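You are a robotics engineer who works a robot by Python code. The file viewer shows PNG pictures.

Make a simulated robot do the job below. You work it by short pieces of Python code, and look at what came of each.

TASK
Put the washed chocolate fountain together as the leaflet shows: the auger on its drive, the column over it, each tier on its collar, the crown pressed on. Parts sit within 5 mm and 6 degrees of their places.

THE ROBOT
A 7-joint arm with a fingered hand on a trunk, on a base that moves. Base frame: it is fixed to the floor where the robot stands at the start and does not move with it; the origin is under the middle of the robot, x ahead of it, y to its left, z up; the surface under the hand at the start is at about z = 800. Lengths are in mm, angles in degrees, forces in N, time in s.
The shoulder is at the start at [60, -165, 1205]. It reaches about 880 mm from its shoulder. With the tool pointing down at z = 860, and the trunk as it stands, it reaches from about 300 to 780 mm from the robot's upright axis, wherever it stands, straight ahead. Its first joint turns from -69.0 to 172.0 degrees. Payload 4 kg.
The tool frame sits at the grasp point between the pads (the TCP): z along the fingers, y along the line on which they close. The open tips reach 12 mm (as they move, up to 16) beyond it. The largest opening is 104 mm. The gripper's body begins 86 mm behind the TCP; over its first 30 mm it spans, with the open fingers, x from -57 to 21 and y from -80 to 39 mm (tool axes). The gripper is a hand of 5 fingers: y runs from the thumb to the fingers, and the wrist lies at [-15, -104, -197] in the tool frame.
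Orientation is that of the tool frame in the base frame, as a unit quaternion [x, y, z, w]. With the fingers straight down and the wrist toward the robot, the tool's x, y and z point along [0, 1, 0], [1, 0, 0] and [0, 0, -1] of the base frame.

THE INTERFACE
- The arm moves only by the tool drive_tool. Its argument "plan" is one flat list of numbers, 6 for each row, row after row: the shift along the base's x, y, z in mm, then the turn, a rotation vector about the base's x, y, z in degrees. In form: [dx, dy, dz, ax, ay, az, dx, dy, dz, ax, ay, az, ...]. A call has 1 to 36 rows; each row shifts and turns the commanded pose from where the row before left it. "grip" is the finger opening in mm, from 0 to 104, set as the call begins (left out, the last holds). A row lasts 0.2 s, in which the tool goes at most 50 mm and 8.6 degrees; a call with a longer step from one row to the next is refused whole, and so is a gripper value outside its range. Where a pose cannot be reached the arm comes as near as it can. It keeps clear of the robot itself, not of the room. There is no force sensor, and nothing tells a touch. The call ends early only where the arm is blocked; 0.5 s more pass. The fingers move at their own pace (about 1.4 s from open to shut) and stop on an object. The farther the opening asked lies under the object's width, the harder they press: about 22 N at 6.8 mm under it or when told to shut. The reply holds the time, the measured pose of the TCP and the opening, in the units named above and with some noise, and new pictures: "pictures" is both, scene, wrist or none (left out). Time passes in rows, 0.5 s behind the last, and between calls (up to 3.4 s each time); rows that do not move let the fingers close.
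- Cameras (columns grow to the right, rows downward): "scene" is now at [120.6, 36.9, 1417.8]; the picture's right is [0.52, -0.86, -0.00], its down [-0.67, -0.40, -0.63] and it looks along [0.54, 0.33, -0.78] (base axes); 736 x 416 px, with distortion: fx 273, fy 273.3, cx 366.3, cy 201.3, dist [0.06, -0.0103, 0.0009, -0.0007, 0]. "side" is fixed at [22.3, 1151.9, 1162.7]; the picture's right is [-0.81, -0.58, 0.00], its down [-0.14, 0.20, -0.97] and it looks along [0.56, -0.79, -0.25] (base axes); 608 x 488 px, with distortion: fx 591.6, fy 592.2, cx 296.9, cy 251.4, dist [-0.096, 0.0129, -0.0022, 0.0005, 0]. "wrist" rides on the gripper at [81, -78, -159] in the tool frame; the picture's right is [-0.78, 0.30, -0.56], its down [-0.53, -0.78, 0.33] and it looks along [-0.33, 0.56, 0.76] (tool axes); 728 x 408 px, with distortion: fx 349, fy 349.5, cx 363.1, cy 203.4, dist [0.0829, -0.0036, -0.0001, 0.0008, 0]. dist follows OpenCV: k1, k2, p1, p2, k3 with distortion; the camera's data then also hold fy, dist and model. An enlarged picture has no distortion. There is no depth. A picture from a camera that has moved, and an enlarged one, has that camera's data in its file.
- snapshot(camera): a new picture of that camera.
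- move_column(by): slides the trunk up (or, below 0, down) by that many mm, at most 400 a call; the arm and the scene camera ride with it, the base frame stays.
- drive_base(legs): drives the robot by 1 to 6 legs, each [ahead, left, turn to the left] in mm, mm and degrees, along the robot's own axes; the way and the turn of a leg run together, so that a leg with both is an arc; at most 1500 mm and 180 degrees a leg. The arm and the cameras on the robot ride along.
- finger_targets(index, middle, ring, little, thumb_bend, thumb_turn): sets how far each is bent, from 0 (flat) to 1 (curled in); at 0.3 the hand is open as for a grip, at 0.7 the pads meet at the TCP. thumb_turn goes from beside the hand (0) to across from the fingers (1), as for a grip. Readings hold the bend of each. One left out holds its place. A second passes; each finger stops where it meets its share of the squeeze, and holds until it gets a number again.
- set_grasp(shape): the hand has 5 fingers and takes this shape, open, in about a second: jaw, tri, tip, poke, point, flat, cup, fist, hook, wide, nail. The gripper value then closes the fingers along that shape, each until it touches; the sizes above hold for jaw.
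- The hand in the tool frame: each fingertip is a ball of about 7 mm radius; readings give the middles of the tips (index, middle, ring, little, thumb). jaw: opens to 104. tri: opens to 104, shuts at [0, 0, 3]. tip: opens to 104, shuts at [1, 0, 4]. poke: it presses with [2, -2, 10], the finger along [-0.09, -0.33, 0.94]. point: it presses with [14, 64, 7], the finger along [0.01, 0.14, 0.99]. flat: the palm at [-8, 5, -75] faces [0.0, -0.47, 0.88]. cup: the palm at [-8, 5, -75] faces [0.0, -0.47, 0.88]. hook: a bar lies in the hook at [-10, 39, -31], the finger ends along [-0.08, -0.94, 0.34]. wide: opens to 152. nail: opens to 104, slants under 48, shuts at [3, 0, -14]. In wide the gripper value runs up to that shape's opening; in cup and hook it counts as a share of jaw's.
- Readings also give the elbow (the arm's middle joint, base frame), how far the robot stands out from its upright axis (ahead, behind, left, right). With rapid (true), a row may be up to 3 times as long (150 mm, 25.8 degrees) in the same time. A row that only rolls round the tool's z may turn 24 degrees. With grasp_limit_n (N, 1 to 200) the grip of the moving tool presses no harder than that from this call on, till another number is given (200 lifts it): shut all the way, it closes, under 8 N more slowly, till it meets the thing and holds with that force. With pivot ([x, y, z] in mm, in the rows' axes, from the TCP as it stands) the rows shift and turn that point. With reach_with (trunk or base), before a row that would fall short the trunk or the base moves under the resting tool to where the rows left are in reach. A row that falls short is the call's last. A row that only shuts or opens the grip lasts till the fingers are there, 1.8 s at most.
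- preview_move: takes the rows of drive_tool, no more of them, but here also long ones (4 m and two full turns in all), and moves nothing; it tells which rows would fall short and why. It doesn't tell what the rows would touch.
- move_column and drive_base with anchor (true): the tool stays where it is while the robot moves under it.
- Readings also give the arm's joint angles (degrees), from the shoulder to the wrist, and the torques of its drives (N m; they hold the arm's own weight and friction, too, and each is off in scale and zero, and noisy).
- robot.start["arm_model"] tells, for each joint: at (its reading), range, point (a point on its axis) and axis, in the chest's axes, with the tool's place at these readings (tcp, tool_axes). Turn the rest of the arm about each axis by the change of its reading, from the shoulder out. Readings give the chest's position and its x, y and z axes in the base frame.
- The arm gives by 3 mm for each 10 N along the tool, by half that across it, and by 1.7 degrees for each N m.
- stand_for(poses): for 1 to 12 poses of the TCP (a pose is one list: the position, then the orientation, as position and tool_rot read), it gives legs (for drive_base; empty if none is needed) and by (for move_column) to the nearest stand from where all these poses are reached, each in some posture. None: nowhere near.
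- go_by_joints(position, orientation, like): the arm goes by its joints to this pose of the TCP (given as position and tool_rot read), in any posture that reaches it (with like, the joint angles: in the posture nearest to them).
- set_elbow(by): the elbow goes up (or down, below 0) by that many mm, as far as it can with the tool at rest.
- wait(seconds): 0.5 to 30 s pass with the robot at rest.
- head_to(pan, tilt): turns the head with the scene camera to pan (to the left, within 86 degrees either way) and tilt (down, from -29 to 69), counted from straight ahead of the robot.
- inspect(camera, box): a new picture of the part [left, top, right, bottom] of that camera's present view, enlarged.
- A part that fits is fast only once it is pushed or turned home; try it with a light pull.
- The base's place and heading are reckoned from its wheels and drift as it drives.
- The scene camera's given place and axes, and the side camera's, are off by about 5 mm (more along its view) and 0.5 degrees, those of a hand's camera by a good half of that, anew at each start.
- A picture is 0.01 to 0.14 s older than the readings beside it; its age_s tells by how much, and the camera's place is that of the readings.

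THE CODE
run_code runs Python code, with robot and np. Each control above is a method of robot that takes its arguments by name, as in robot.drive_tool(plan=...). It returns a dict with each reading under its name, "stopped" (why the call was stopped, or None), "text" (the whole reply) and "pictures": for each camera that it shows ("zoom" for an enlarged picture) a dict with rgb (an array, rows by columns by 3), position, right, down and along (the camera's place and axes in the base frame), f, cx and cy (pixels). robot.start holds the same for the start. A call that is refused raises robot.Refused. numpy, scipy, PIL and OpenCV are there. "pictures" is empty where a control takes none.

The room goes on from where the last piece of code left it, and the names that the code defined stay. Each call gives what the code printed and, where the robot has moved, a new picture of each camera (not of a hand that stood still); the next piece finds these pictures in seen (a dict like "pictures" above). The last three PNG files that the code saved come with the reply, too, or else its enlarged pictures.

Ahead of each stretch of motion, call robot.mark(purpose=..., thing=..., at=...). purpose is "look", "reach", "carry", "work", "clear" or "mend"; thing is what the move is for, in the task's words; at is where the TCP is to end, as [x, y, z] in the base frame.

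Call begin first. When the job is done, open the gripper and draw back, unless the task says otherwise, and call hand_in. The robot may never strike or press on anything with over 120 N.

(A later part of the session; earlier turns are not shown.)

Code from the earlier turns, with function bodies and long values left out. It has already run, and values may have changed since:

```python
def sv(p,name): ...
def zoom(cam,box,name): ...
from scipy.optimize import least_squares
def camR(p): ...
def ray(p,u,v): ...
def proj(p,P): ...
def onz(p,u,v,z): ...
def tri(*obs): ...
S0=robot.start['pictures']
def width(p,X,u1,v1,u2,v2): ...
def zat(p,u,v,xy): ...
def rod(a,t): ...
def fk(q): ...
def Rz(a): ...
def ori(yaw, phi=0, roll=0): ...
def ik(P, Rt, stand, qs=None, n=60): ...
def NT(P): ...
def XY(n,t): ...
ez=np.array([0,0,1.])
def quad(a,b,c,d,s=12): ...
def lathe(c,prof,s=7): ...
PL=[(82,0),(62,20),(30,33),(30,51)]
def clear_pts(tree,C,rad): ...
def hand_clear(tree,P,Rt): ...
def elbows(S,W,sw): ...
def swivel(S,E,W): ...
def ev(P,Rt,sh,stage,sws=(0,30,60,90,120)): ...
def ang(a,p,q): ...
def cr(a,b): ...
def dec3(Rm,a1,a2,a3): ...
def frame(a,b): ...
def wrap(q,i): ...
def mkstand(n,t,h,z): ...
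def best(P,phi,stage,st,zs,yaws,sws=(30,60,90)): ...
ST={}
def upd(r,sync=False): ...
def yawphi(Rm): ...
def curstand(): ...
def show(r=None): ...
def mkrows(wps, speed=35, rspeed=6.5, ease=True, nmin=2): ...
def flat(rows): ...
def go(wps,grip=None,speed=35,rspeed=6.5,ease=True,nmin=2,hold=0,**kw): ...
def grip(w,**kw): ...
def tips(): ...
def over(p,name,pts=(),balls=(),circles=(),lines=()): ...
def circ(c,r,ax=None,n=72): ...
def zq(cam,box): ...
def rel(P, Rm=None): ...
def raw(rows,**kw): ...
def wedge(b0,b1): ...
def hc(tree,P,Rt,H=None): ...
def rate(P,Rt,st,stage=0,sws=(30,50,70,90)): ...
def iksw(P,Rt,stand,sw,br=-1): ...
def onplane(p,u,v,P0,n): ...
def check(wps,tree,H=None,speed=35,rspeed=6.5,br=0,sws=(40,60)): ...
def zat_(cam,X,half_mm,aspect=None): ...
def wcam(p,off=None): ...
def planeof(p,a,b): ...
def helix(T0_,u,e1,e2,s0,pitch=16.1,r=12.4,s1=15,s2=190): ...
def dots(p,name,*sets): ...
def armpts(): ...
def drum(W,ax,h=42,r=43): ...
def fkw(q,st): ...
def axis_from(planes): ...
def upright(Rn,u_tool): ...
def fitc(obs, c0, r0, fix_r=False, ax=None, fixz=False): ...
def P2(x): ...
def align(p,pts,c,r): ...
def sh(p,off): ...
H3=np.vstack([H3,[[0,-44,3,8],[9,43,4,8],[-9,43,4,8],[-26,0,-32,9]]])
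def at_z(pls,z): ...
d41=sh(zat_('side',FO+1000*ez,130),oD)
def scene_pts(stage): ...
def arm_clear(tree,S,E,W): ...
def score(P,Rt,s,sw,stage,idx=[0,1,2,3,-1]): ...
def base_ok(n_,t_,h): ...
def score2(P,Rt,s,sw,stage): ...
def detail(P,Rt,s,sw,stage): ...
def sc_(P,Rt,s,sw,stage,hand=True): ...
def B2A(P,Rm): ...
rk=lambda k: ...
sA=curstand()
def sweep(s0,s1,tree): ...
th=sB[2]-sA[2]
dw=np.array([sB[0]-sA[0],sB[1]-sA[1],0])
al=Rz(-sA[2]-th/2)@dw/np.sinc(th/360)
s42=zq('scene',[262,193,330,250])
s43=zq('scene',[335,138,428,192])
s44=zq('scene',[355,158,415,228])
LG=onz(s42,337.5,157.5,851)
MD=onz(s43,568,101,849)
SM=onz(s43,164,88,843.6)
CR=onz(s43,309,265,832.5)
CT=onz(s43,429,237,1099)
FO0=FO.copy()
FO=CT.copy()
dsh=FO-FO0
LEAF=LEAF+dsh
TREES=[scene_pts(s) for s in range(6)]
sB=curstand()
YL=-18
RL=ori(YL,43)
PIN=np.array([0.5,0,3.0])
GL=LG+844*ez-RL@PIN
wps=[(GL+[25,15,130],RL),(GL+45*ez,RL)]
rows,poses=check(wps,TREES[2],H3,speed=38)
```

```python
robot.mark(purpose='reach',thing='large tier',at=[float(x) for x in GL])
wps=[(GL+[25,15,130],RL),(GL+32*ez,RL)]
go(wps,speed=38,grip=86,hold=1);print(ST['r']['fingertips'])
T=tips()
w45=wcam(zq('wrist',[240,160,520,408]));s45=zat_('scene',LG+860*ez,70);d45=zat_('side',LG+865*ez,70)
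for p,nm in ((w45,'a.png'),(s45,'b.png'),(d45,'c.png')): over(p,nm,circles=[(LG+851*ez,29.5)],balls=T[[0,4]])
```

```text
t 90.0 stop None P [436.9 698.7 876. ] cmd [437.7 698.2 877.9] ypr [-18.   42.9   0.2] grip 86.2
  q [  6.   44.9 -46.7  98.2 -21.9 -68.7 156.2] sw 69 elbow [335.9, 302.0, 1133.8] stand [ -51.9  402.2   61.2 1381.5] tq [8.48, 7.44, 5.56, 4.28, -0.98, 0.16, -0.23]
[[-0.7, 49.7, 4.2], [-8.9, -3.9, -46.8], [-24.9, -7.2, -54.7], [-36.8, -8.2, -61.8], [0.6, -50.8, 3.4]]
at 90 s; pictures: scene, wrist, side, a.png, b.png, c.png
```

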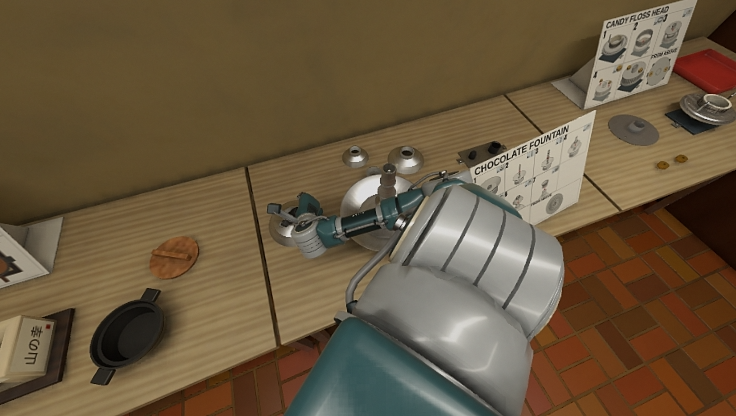

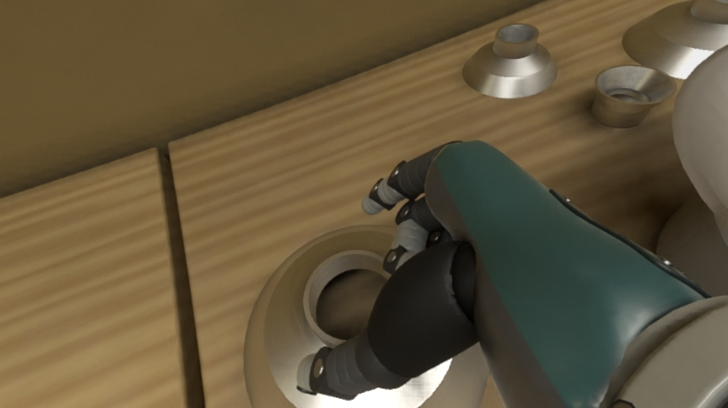

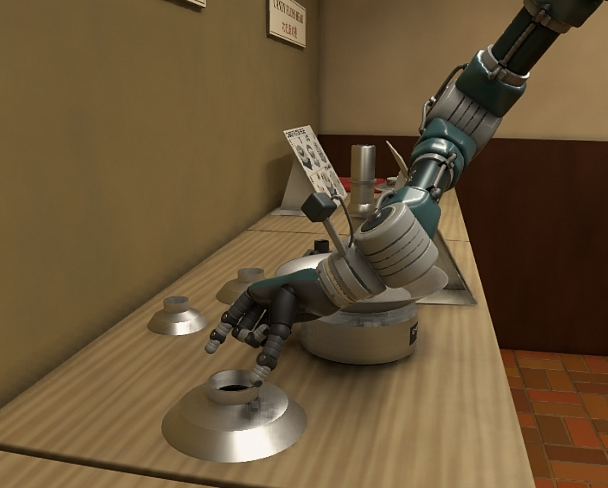

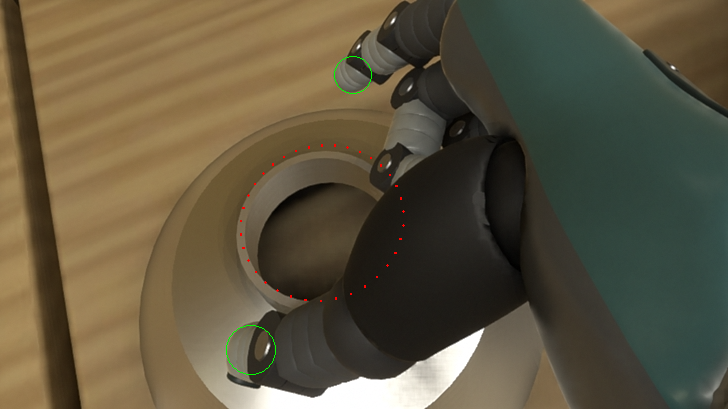

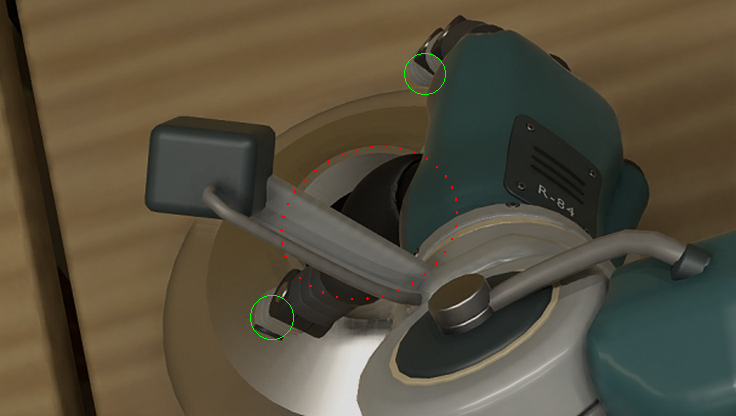

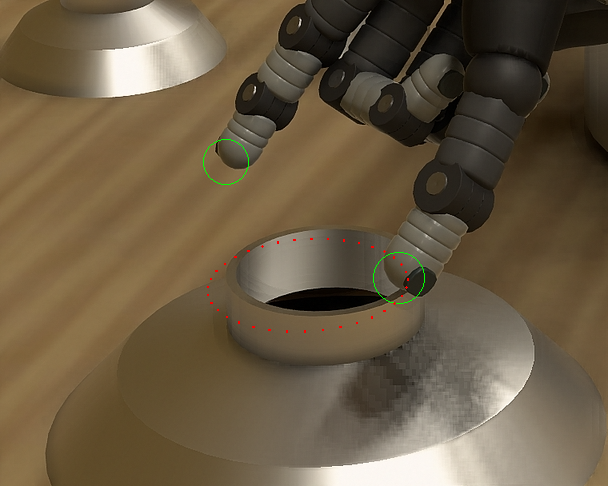

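```python
def tipoff(p,Xs,uvs):
    offs=[]
    for X,uv in zip(Xs,uvs):
        o,d=ray(p,*uv);v=X-o;offs.append(v-d*(v@d))
    return np.mean(offs,0)
oD=tipoff(d45,T[[0,4]],[(237,149),(409,265)]);print(oD)
b=sh(d45,oD)
nk=fitc([(w45,[(237,232),(250,187),(285,158),(325,151),(365,162),(247,277),(275,303)]),(b,[(225,273),(255,240),(320,226),(375,230),(260,305),(320,312),(385,300)])],LG+851*ez,29.5)
print(P2(nk[0]),nk[1:],P2(nk[0]-LG))
over(w45,'a.png',circles=[(nk[0],nk[1])]);over(b,'b.png',circles=[(nk[0],nk[1]),(nk[0]-16*ez,nk[1])],balls=T[[0,4]])
```

```text
[ 1.3  3.3 -3.3]
[434.67 702.14 853.9 ] (np.float64(29.07), 0.47) [ -3.72   1.62 853.9 ]
at 90 s; pictures: a.png, b.png
```

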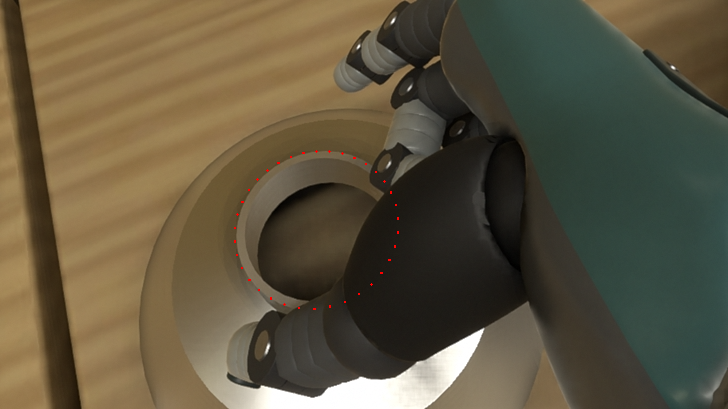

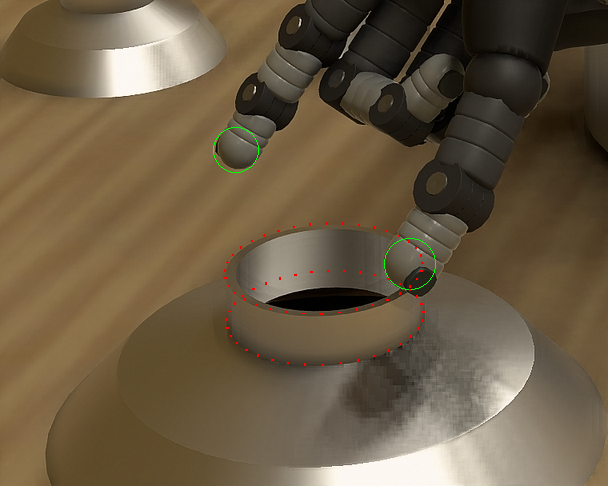

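```python
def cray(p,pts,c0,r0):
    # ray to the centre of a level circle, with radius left free
    def res(x):
        c=np.array(c0)+x[0]*p['right']+x[1]*p['down'];uv=proj(p,circ(c,x[2],None,720));out=[]
        for w in pts:
            d=np.linalg.norm(uv-w,axis=1);i=d.argmin();t=uv[(i+1)%720]-uv[i-1];t/=np.linalg.norm(t);e=np.array(w)-uv[i];out.append(t[0]*e[1]-t[1]*e[0])
        return np.array(out)
    s=least_squares(res,[0.01,0.01,r0],method='lm',jac=lambda x:np.array([(res(x+d)-res(x-d))/0.1 for d in np.eye(3)*0.05]).T)
    c=np.array(c0)+s.x[0]*p['right']+s.x[1]*p['down'];print('   r %.2f rms %.1f'%(s.x[2],np.sqrt(np.mean(s.fun**2))));return (p,*proj(p,c)[0])
c0=LG+852*ez
rw=cray(w45,[(237,232),(250,187),(285,158),(325,151),(365,162),(247,277),(275,303)],c0,29.5)
rd=cray(b,[(225,273),(255,240),(320,226),(375,230),(260,305),(320,312),(385,300)],c0,29.5)
rs=cray(s42,[(266,165),(290,115),(345,96),(395,115),(409,150),(385,200),(330,219),(285,203)],c0,29.5)
for o in ([rw,rd,rs],[rw,rd],[rw,rs],[rd,rs]): X,e=tri(*o);print(P2(X),e)
print(tips()[[0,4]])
```

```text
r 30.07 rms 1.1
   r 28.47 rms 0.7
   r 29.64 rms 1.2
[436.64 700.84 852.58] [1.8, 0.1, 1.8]
[435.15 701.92 853.34] [0.4, 0.4]
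[438.03 701.55 849.68] [1.8, 1.8]
[438.01 699.87 852.13] [0.4, 0.4]
[[484.9 685.7 872.3]
 [389.4 716.9 874. ]]
at 90 s; pictures: none, as the robot has not moved
```

```python
PIN=np.array([0,0,3.6]);NK=np.array([436,701.3,852.5])
GL=NK-7.5*ez-RL@PIN
go([rel(GL)],speed=14,grip=76)
grip(0)
T=tips();print('pinch',T[[0,4]]-NK)
w46=wcam(zq('wrist',[240,160,520,408]));d46=sh(zat_('side',LG+845*ez,70),oD);sv(w46,'a.png');over(d46,'b.png',balls=T[[0,4]])
```

```text
t 91.4 stop None P [436.9 698.7 849.6] cmd [436.  698.5 849.5] ypr [-18.   42.9   0.2] grip 77.6
  q [  3.9  40.8 -44.   92.7 -25.7 -64.6 156.3] sw 65 elbow [317.6, 302.2, 1118.2] stand [ -52.9  402.7   61.2 1384.9] tq [7.44, 6.05, 5.19, 4.71, -1.1, 0.13, -0.1]
t 93.3 stop None P [436.5 698.6 849.6] cmd [436.  698.5 849.5] ypr [-18.   42.9   0.2] grip 47.7
  q [  3.9  40.8 -44.   92.7 -25.7 -64.7 156.3] sw 65 elbow [317.6, 302.2, 1118.2] stand [ -53.   402.8   61.2 1384.9] tq [8.13, 6.34, 5.22, 4.37, -1.09, 0.1, -0.15]
  tips [[0.0, 30.6, 3.8], [-8.7, -3.8, -52.1], [-24.8, -7.1, -59.9], [-35.9, -7.6, -66.9], [-0.1, -34.4, 3.6]] [0.51, 0.96, 0.98, 0.99, 0.53, 1.0]
pinch [[ 30.4  -9.6  -5.7]
 [-31.5  10.1  -5.5]]
at 93 s; pictures: scene, wrist, side, a.png, b.png
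```

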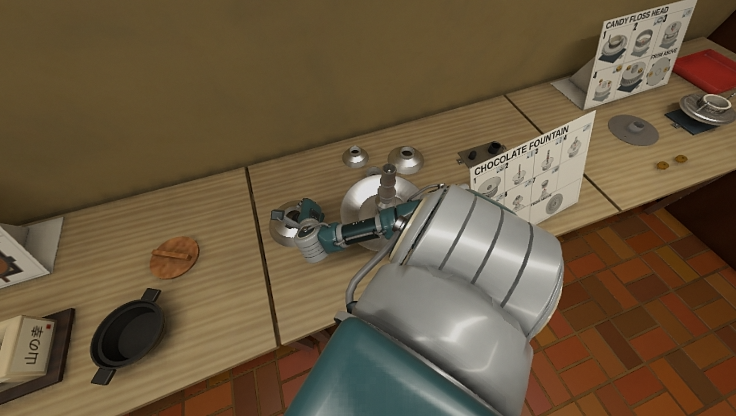

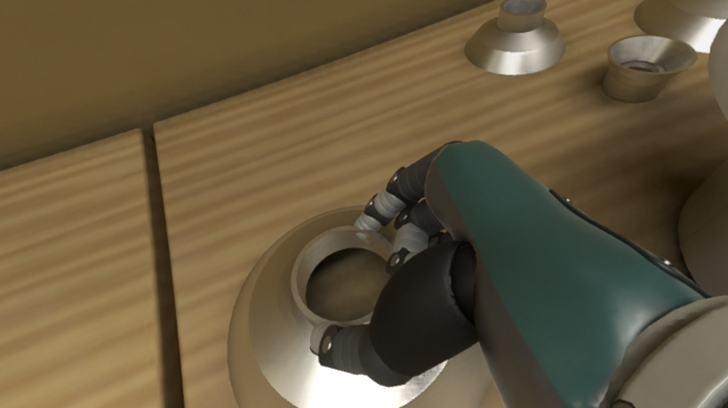

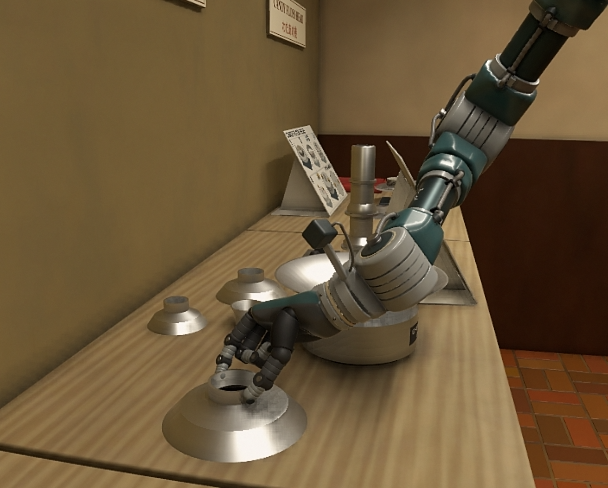

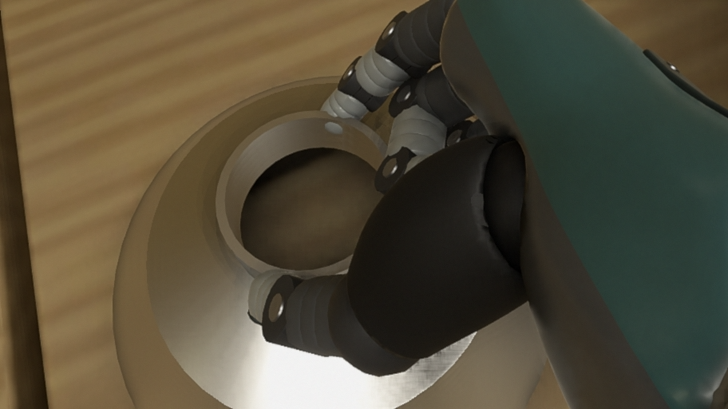

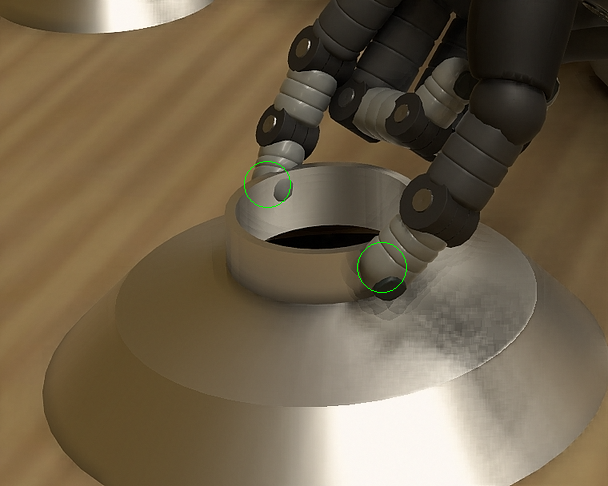

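```python
robot.mark(purpose='carry',thing='large tier',at=[435,418,965])
raw([[0,0,d,0,0,0] for d in (3,6,7,4,0,0)])
T=tips()
w47=wcam(zq('wrist',[240,160,520,408]));d47=sh(zat_('side',LG+845*ez,80),oD);sv(w47,'a.png');over(d47,'b.png',balls=T[[0,4]])
```

```text
t 94.7 stop None P [435.1 697.9 868.6] cmd [436.  698.5 869.5] ypr [-18.   42.9   0.2] grip 47.1
  q [  3.4  42.4 -42.8  96.8 -23.9 -66.9 154.2] sw 65 elbow [323.8, 294.3, 1125.7] stand [ -52.6  402.8   61.2 1384.9] tq [9.41, 6.56, 5.6, 4.7, -1.41, 0.29, -0.03]
  tips [[0.0, 30.6, 3.8], [-9.5, -3.4, -59.2], [-0.9, -35.3, 2.5]]
at 95 s; pictures: scene, wrist, side, a.png, b.png
```

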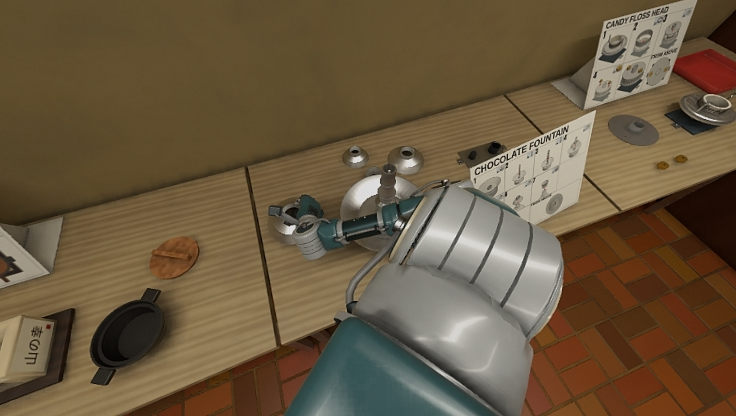

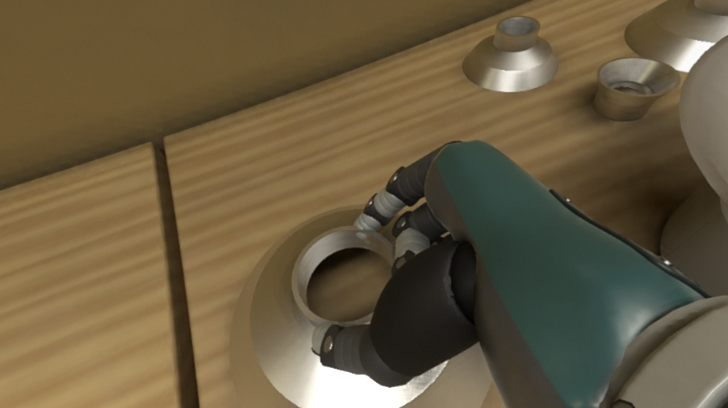

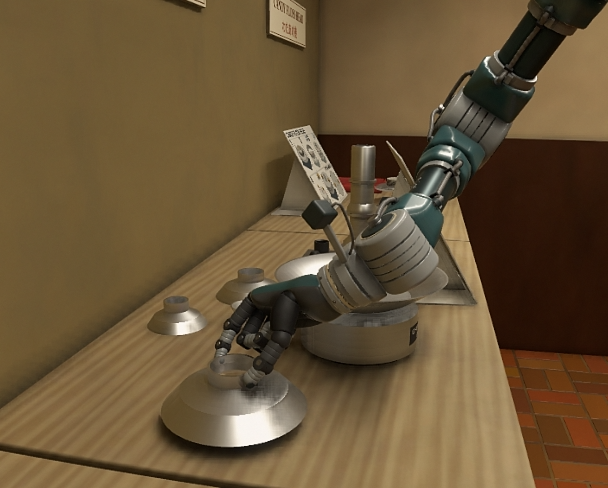

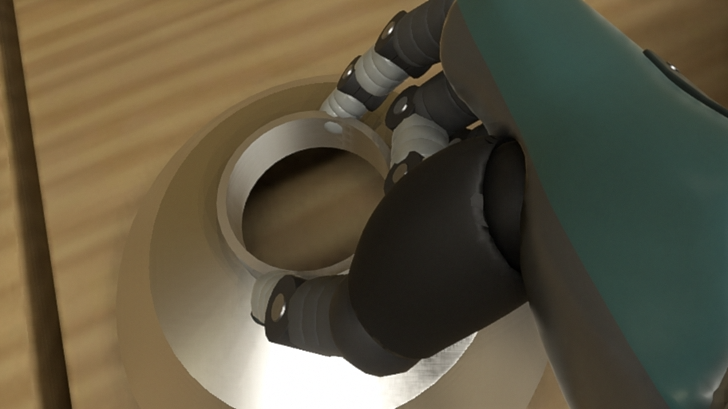

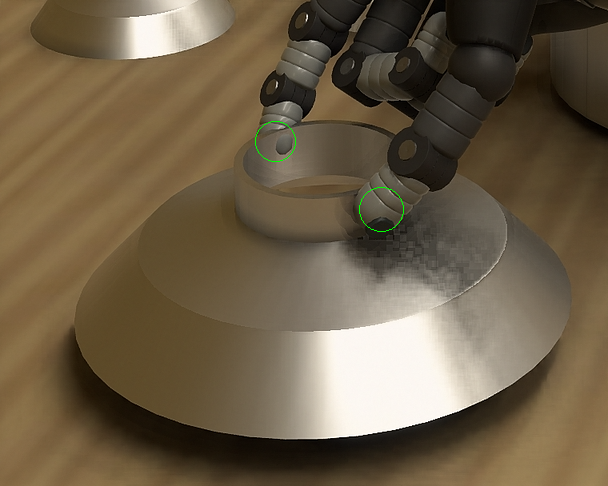

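```python
sB=curstand()
for z in (1165,1060,966):
    print(z)
    for y in (10,18,26,34): print('  %4d'%y,' | '.join(detail(FO+z*ez,ori(y,43),sB,sw,2) for sw in (35,50,65,80)))
```

```text
1165
    10 a209 h116 j4:  7 | a209 h116 j4:  7 | a209 h116 j4:  7 | a209 h116 j1: -6
    18 a200 h116 j4: 11 | a204 h116 j4: 11 | a204 h116 j1:  7 | a204 h116 j1: -5
    26 a187 h116 j4: 16 | a195 h116 j4: 16 | a196 h116 j1:  8 | a196 h116 j2: -3
    34 a173 h116 j4: 21 | a186 h116 j4: 21 | a190 h116 j1:  9 | a190 h116 j2:  0
1060
    10 a129 h 42 j4: 16 | a129 h 42 j4: 16 | a129 h 42 j1: 12 | a129 h 42 j1:  1
    18 a113 h 42 j4: 20 | a113 h 42 j4: 20 | a113 h 42 j1: 13 | a113 h 42 j1:  2
    26 a 99 h 42 j4: 24 | a 99 h 42 j4: 24 | a 99 h 42 j1: 14 | a 99 h 42 j1:  3
    34 a 89 h 42 j4: 29 | a 89 h 42 j1: 26 | a 89 h 42 j1: 15 | a 89 h 42 j1:  4
966
    10 a 79 h 36 j2: 18 | a 79 h 36 j2: 25 | a 79 h 36 j1: 17 | a 79 h 36 j1:  9
    18 a 55 h 36 j2: 22 | a 55 h 36 j1: 28 | a 55 h 36 j1: 18 | a 55 h 36 j1: 10
    26 a 32 h 32 j2: 26 | a 32 h 32 j1: 29 | a 32 h 32 j1: 19 | a 32 h 32 j1: 11
    34 a 11 h 11 j2: 31 | a 11 h 11 j1: 30 | a 11 h 11 j1: 21 | a 11 h 11 j1: 12
at 95 s; pictures: none, as the robot has not moved
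```

```python
def tier_clear(tree,P,Rm,prof,h):
    X=lathe(P+Rm@PIN-h*ez,prof,12);return tree.query(X)[0].min()
RF=ori(20,43);TOP=FO+1163*ez-RF@PIN+RF@np.array([0,2,0])
c=ST['cP'].copy()
wps=[(c+[8,0,130],ori(-12,43)),(np.array([450,610,1140.]),ori(4,43)),(np.array([440,510,1167.]),ori(15,43)),(TOP,RF)]
rows,poses=mkrows(wps,28);print(len(rows),[int(tier_clear(TREES[2],P,Rm,PL,45.5)) for P,Rm in poses])
for P,Rm in poses[1::2]: print(P,' | '.join(detail(P,Rm,sB,sw,2) for sw in (40,55,70,85)))
pv=robot.preview_move(plan=flat(np.vstack([rows,[0,0,-200,0,0,0]])))['text'];print(pv[:100])
```

```text
20 [104, 92, 78, 71, 75, 88, 102, 117, 133, 130, 114, 91, 66, 42, 22, 20, 21, 39, 49, 51]
[437.9 698.5 897.1] a103 h 70 j7: 40 | a 79 h 70 j7: 28 | a 45 h 70 j7: 16 | a 22 h 70 j7:  4
[441.4 698.5 952.4] a100 h105 j4: 33 | a 73 h105 j4: 33 | a 47 h105 j7: 24 | a 39 h105 j7: 11
[ 444.4  698.1 1007.7] a 91 h137 j4: 25 | a 70 h137 j4: 25 | a 59 h137 j4: 25 | a 65 h137 j7: 18
[ 447.   681.1 1060. ] a 92 h128 j4: 17 | a 81 h128 j4: 17 | a 81 h128 j4: 17 | a 93 h128 j4: 17
[ 449.   650.  1105.7] a102 h114 j4: 10 | a103 h114 j4: 10 | a111 h114 j4: 10 | a123 h114 j4: 10
[ 450.   607.8 1141.2] a122 h103 j4:  6 | a131 h103 j4:  6 | a139 h103 j4:  6 | a141 h103 j4:  6
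[ 444.6  556.3 1160.4] a147 h 97 j4:  4 | a154 h 97 j4:  4 | a154 h 97 j4:  4 | a154 h 97 j4:  4
[ 439.7  501.8 1167. ] a170 h 99 j4:  6 | a171 h 99 j4:  6 | a171 h 99 j4:  6 | a171 h 99 j4:  6
[ 437.8  446.4 1166.5] a195 h106 j4: 10 | a195 h106 j4: 10 | a195 h106 j1:  4 | a195 h106 j2:  0
[ 437.5  418.7 1165.6] a198 h117 j4: 13 | a202 h117 j4: 13 | a202 h117 j1:  3 | a202 h117 j2: -3
every row is in reach
fingertips at the last pose, as now bent (base frame): [[465.0, 431.0, 962.0],
at 95 s; pictures: scene, wrist, side
```

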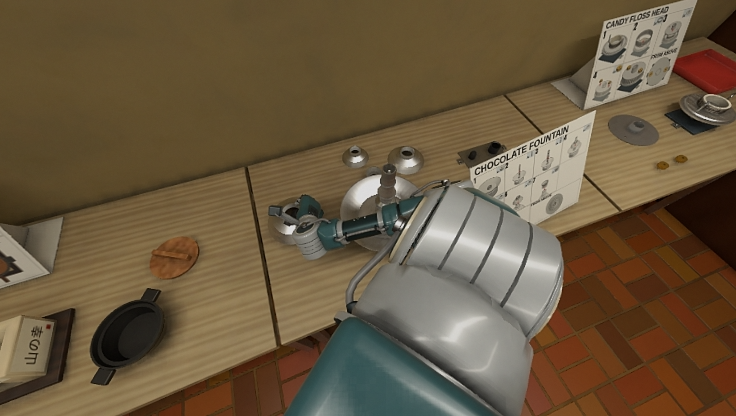

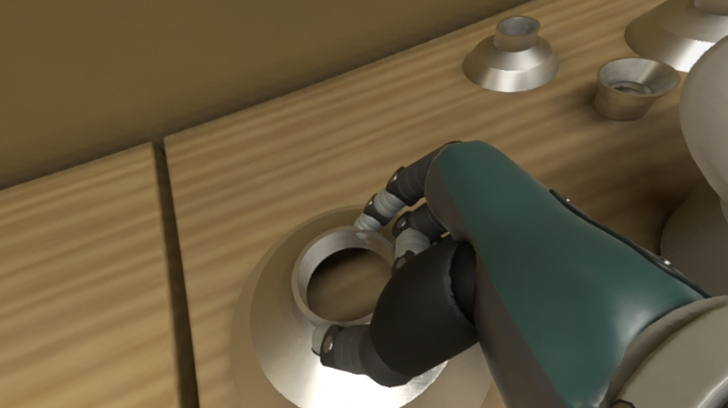

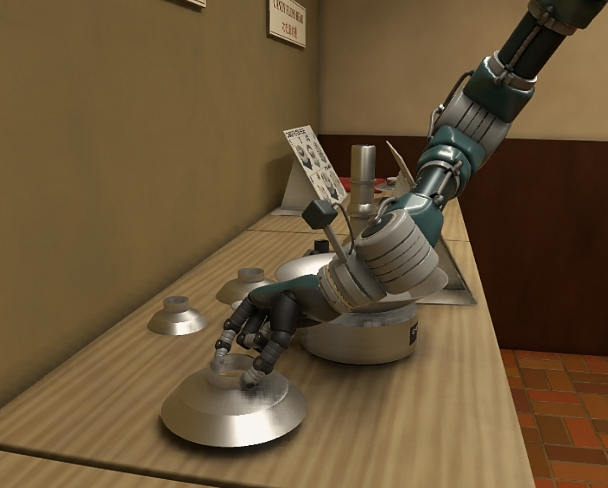

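```python
wps=[(c+[15,0,130],ori(-10,43)),(np.array([482,610,1143.]),ori(10,43)),(np.array([468,510,1169.]),ori(19,43)),(TOP,RF)]
rows,poses=mkrows(wps,26);print(len(rows),min(tier_clear(TREES[2],P,Rm,PL,45.5) for P,Rm in poses))
go(wps,speed=26,hold=1);print(ST['r']['fingertips'])
T=tips()
w48=wcam(zq('wrist',[240,160,520,408]));d48=sh(zat_('side',FO+1135*ez,80),oD);s48=zat_('scene',FO+1135*ez,75);sv(w48,'a.png');over(d48,'b.png',balls=T[[0,4]],circles=[(FO+1099*ez,16)]);over(s48,'c.png',balls=T[[0,4]],circles=[(FO+1099*ez,16)])
```

```text
22 22.116655018881875
t 100.4 stop None P [ 436.6  417.5 1164.9] cmd [ 437.5  418.7 1165.6] ypr [19.5 43.1  0.3] grip 46.7
  q [  64.1  141.7 -104.   131.7   -7.2    9.6  142.9] sw 123 elbow [205.3, 65.4, 1492.2] stand [ -50.1  399.    61.2 1382.5] tq [-3.34, 4.49, 6.72, 0.02, 0.05, 0.48, -0.1]
[[0.0, 30.6, 3.8], [-9.5, -3.4, -59.2], [-26.4, -3.7, -65.7], [-36.7, -5.6, -70.6], [-0.8, -33.8, 3.6]]
at 100 s; pictures: scene, wrist, side, a.png, b.png, c.png
```

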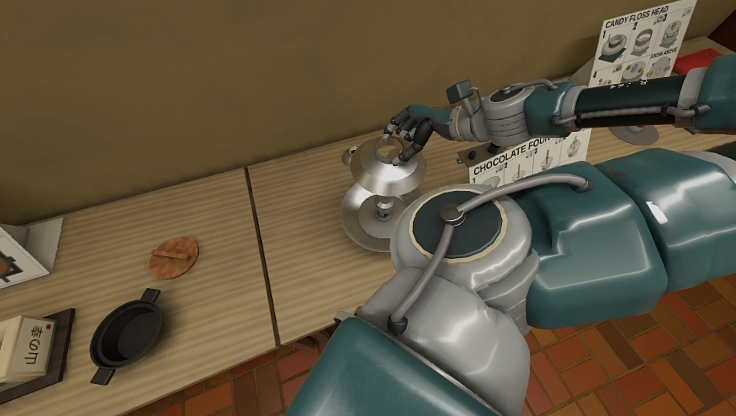

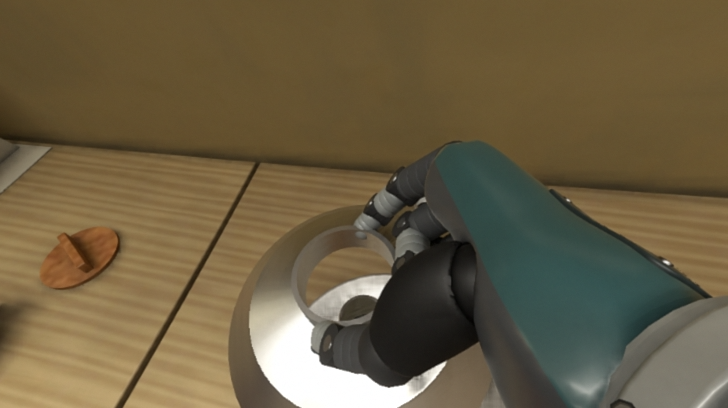

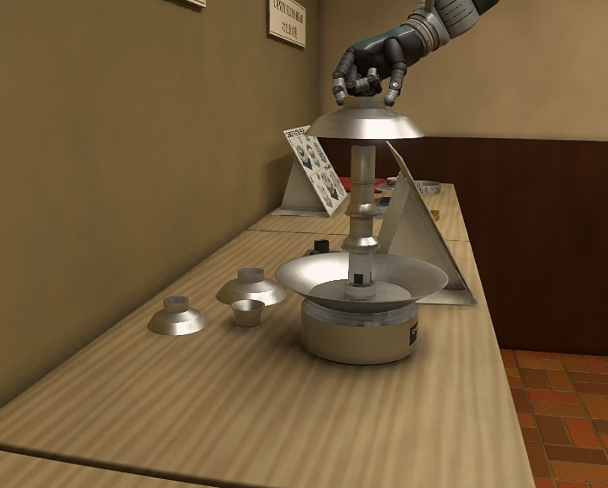

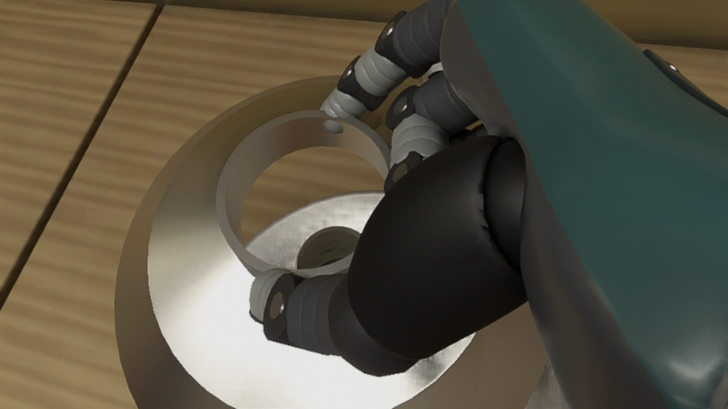

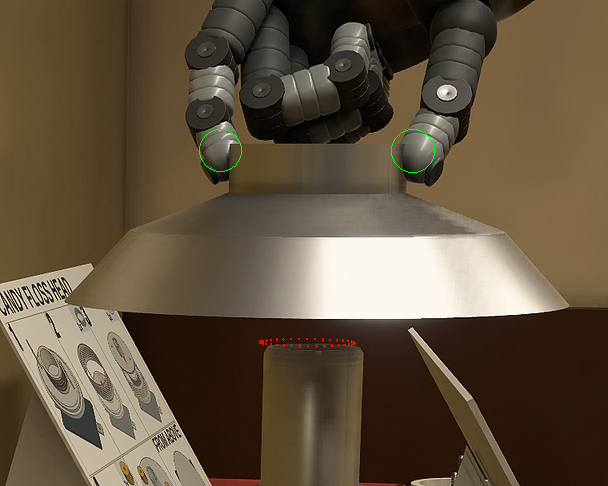

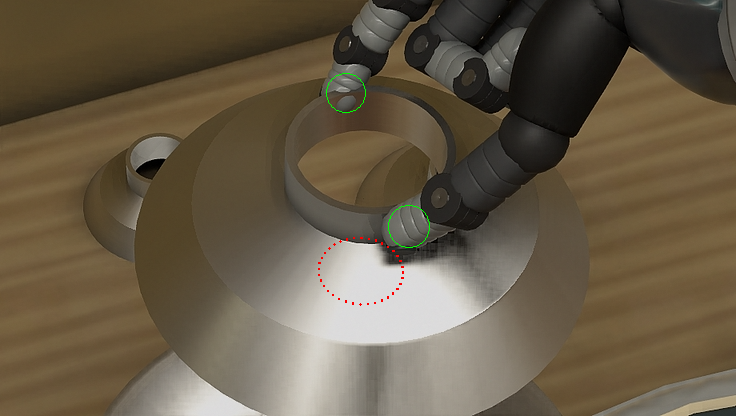

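```python
d48r=dict(d48);d48r['position']=d48['position']-oD
oD2=tipoff(d48r,[FO+1099*ez],[(313.5,350)]);print(oD2)
s49=zq('scene',[350,125,430,230]);
rs=cray(s48,[(285,145),(310,102),(410,97),(455,150),(330,202),(370,211),(292,175)],FO+1168*ez,29.7)
X,e=tri(rs,(sh(d48r,oD2),317.5,144));print('neck-col',P2(X-FO),e)
rk_=cray(s48,[(135,245),(160,150),(230,92),(589,265),(560,350),(200,355),(450,408),(300,403)],FO+1118*ez,82)
X2,e=tri(rk_,(sh(d48r,oD2),317,307));print('skirt-col',P2(X2-FO),e)
print('neck in tool',P2(ST['R'].T@(X-ST['P'])))
over(s49,'a.png',circles=[(FO+897.5*ez,23.8),(FO+953*ez,28.8)])
```

```text
[ 4.2  2.4 -0.9]
   r 28.97 rms 1.2
neck-col [  -0.09    1.55 1166.5 ] [0.1, 0.1]
   r 84.70 rms 3.4
skirt-col [   3.55   -1.53 1115.44] [3.9, 3.9]
neck in tool [ 4.57 -0.29  2.08]
at 100 s; pictures: a.png
```

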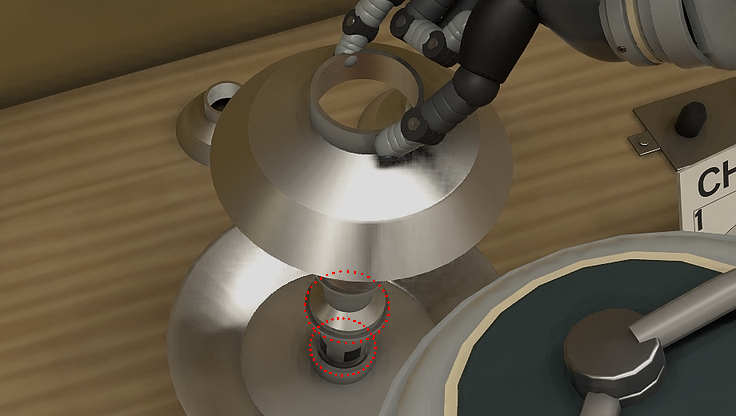

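```python
c=ST['cP'].copy();e=np.array([0.1,-1.3,0])
print(robot.preview_move(plan=flat([[0,-1.3,-128,0,0,0],[0,0,-70,0,0,0]]))['text'][:80])
go([(c+e-30*ez,ST['cR']),(c+e-128*ez,ST['cR'])],speed=18,hold=1);print(ST['r']['fingertips'])
T=tips()
w50=wcam(zq('wrist',[240,160,520,408]));d50=sh(zat_('side',FO+1030*ez,75),oD2);s50=zat_('scene',FO+1045*ez,60);sv(w50,'a.png');sv(d50,'b.png');sv(s50,'c.png')
```

```text
every row is in reach
fingertips at the last pose, as now bent (base frame): [[4
t 102.6 stop None P [ 436.8  418.3 1037.1] cmd [ 437.6  417.4 1037.6] ypr [19.6 43.2  0.2] grip 46.4
  q [  88.9  134.5 -133.1  120.2  -10.8    5.6  128.9] sw 118 elbow [228.1, 54.5, 1373.2] stand [ -50.1  398.9   61.2 1382.5] tq [-3.6, 0.65, 7.22, 2.07, -0.05, 0.82, -0.17]
[[0.0, 30.6, 3.8], [-9.5, -3.4, -59.2], [-26.4, -3.7, -65.7], [-36.7, -5.6, -70.6], [-0.8, -33.8, 3.6]]
at 103 s; pictures: scene, wrist, side, a.png, b.png, c.png
```

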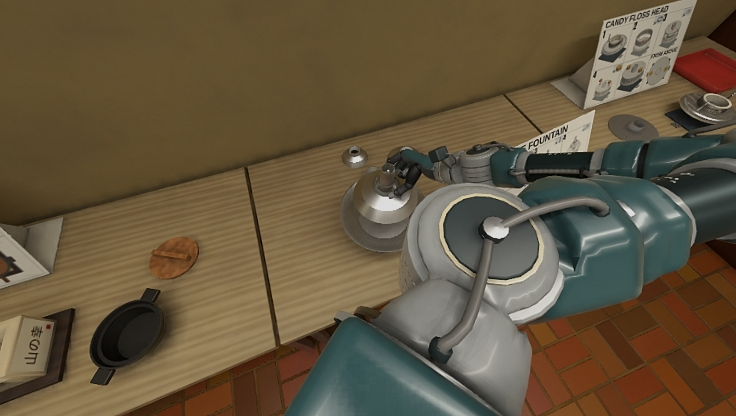

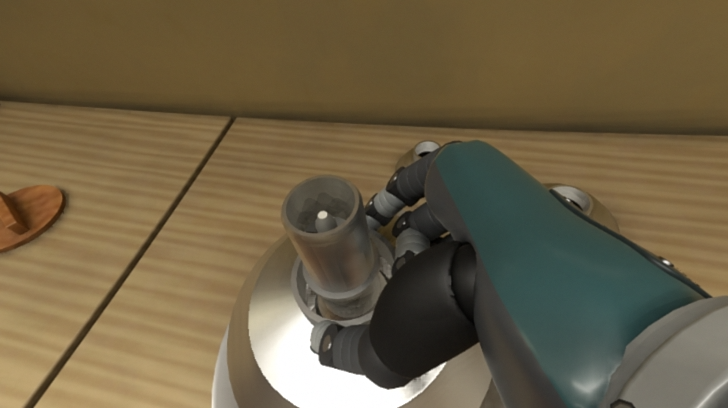

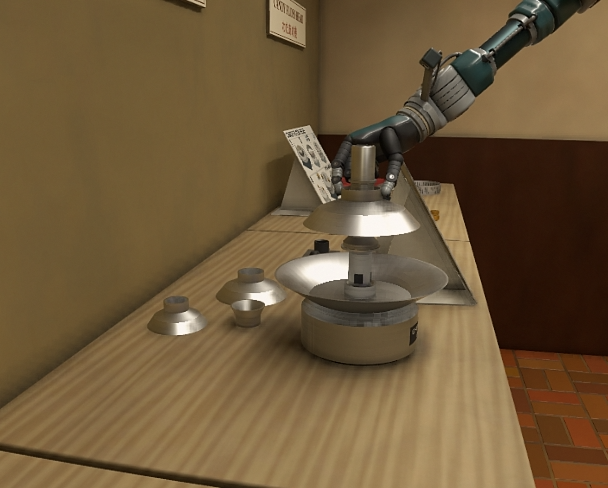

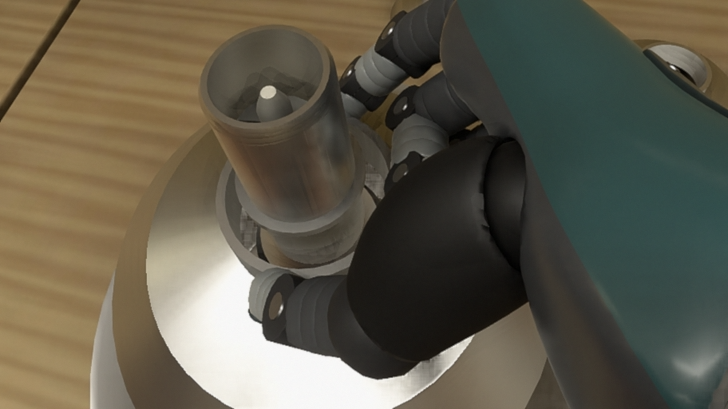

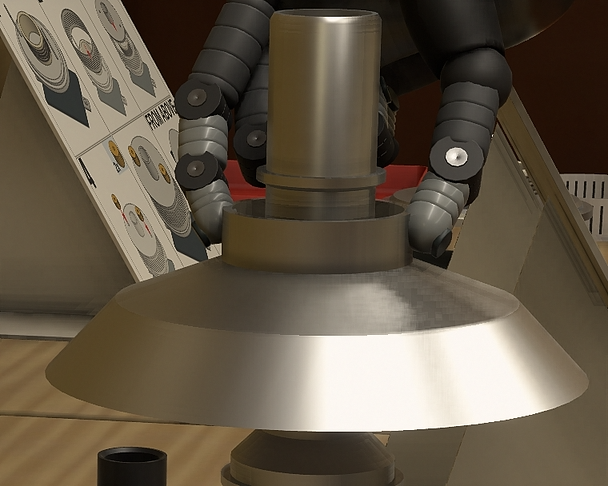

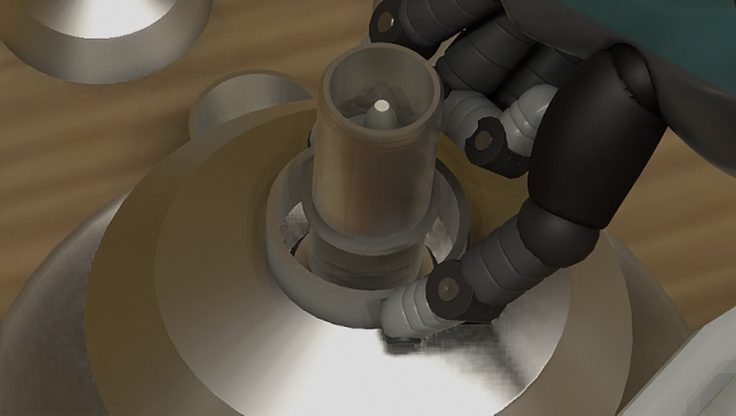

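```python
c=ST['cP'].copy()
print(' | '.join(detail(c-69*ez,ST['cR'],curstand(),sw,2) for sw in (90,105,118)))
go([(c-68.5*ez,ST['cR'])],speed=8,hold=1);print(ST['r']['fingertips'])
w51=wcam(zq('wrist',[240,160,520,408]));d51=sh(zat_('side',FO+965*ez,75),oD2);s51=zat_('scene',FO+985*ez,70);sv(w51,'a.png');sv(s51,'c.png')
over(d51,'b.png',circles=[(FO+970*ez,29.7),(FO+954*ez,29.7)])
```

```text
a 47 h 39 j1:  4 | a 47 h 39 j3:  0 | a 47 h 39 j5: -2
t 105.2 stop None P [437.3 417.  972.1] cmd [437.6 417.4 969.1] ypr [19.8 43.3 -0.1] grip 46.5
  q [ 105.5  137.4 -146.3  111.1  -34.7    8.4  143.3] sw 111 elbow [215.2, 58.0, 1300.6] stand [ -52.7  399.3   61.2 1382.5] tq [-4.56, -3.7, 4.53, 1.35, -0.38, 0.53, -0.24]
[[1.0, 31.3, 4.2], [-9.5, -3.4, -59.2], [-26.4, -3.7, -65.7], [-36.7, -5.6, -70.6], [1.2, -34.0, 2.8]]
at 105 s; pictures: scene, wrist, side, a.png, c.png, b.png
```

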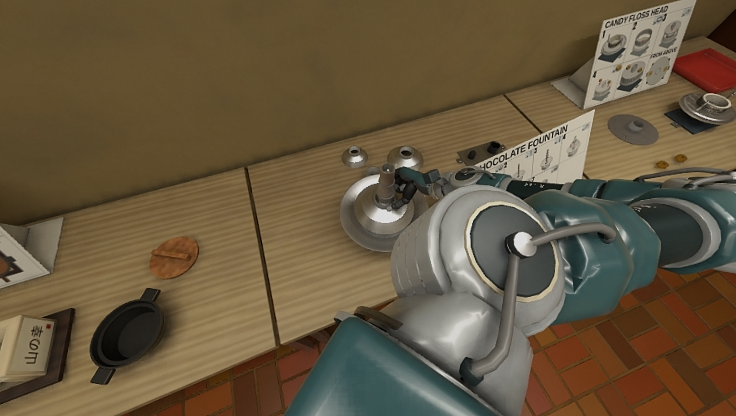

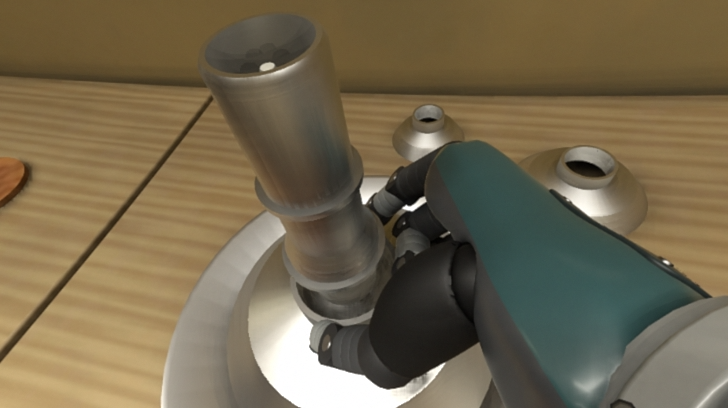

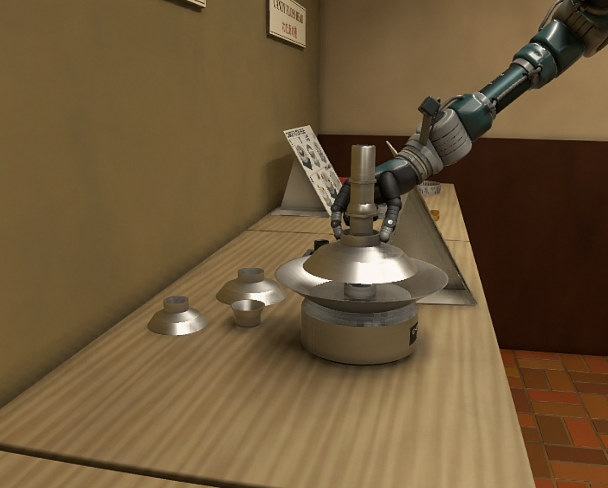

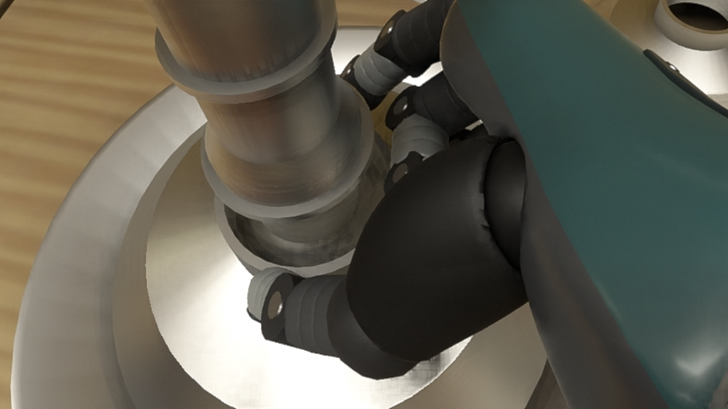

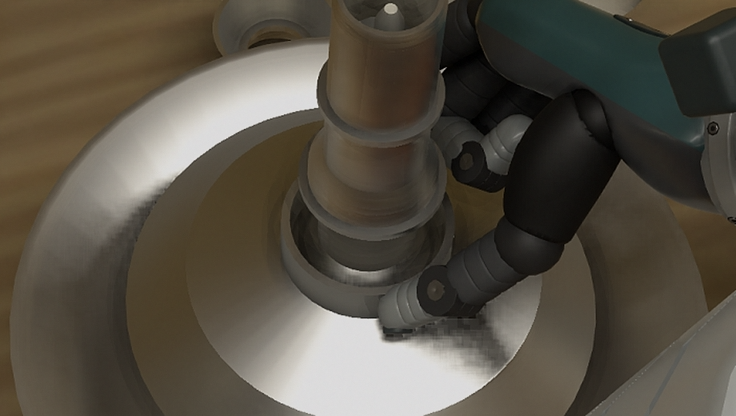

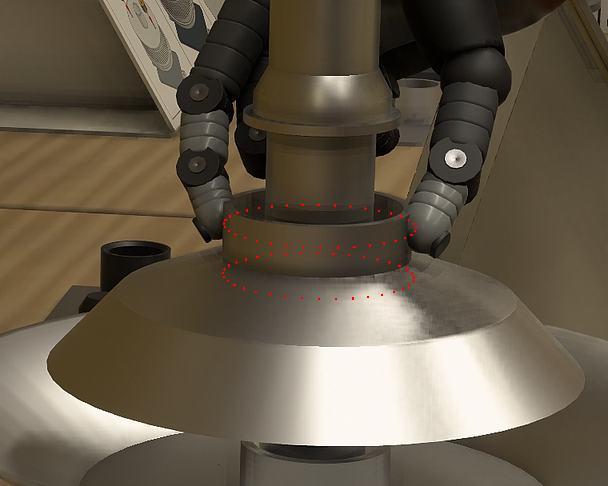

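```python
def zside(p,u,v): return round(zat(p,u,v,FO)[2],1)
d41r=dict(d41);d41r['position']=S0['side']['position']+oD2
print('col top',zside(d41r,311,55),'c3',zside(d41r,309,147),zside(d41r,309,152),'c2',zside(d41r,306,232),zside(d41r,306,237),'c1',zside(d41r,303,321),zside(d41r,303,326))
print('now: c2 flange',zside(d51,322,113),zside(d51,322,122),'neck top',zside(d51,318,207),'skirt',zside(d51,316,373))
print('before: neck top',zside(d50,318,210),'skirt',zside(d50,317,377))
print(ST['r']['text'])
```

```text
col top 1099.7 c3 1051.8 1049.1 c2 1006.2 1003.5 c1 957.2 954.4
now: c2 flange 1005.5 1002.7 neck top 975.9 skirt 922.3
before: neck top 1040.0 skirt 987.6
time: 105.2
position: [437.3, 417.0, 972.1]
tool_rot: [0.535, 0.76, 0.213, -0.301]
grip_width: 46.5
shape: tip
bend: [0.51, 1.0, 1.0, 1.0, 0.55, 1.0]
fingertips: [[1.0, 31.3, 4.2], [-9.5, -3.4, -59.2], [-26.4, -3.7, -65.7], [-36.7, -5.6, -70.6], [1.2, -34.0, 2.8]]
joint angles: [105.5, 137.4, -146.3, 111.1, -34.7, 8.4, 143.3]
joint torques: [-4.56, -3.7, 4.53, 1.35, -0.38, 0.53, -0.24]
elbow: [215.2, 58.0, 1300.6]
joints allow a turn about the tool's z of: [190.0, -350.0]
trunk travel left (down, up): [-877.0, 33.0]
robot x, y, heading: [-57.6, 405.4, 61.3]
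stands out: [289.0, 249.0, 240.0, 519.0]
chest position: [-52.7, 399.3, 1382.5]
chest axes: [[0.4823, 0.876, 0.0014], [-0.876, 0.4823, 0.0033], [0.0022, -0.0028, 1.0]]
head pan, tilt: [-57.9, 58.0]
at 105 s; pictures: none, as the robot has not moved
```

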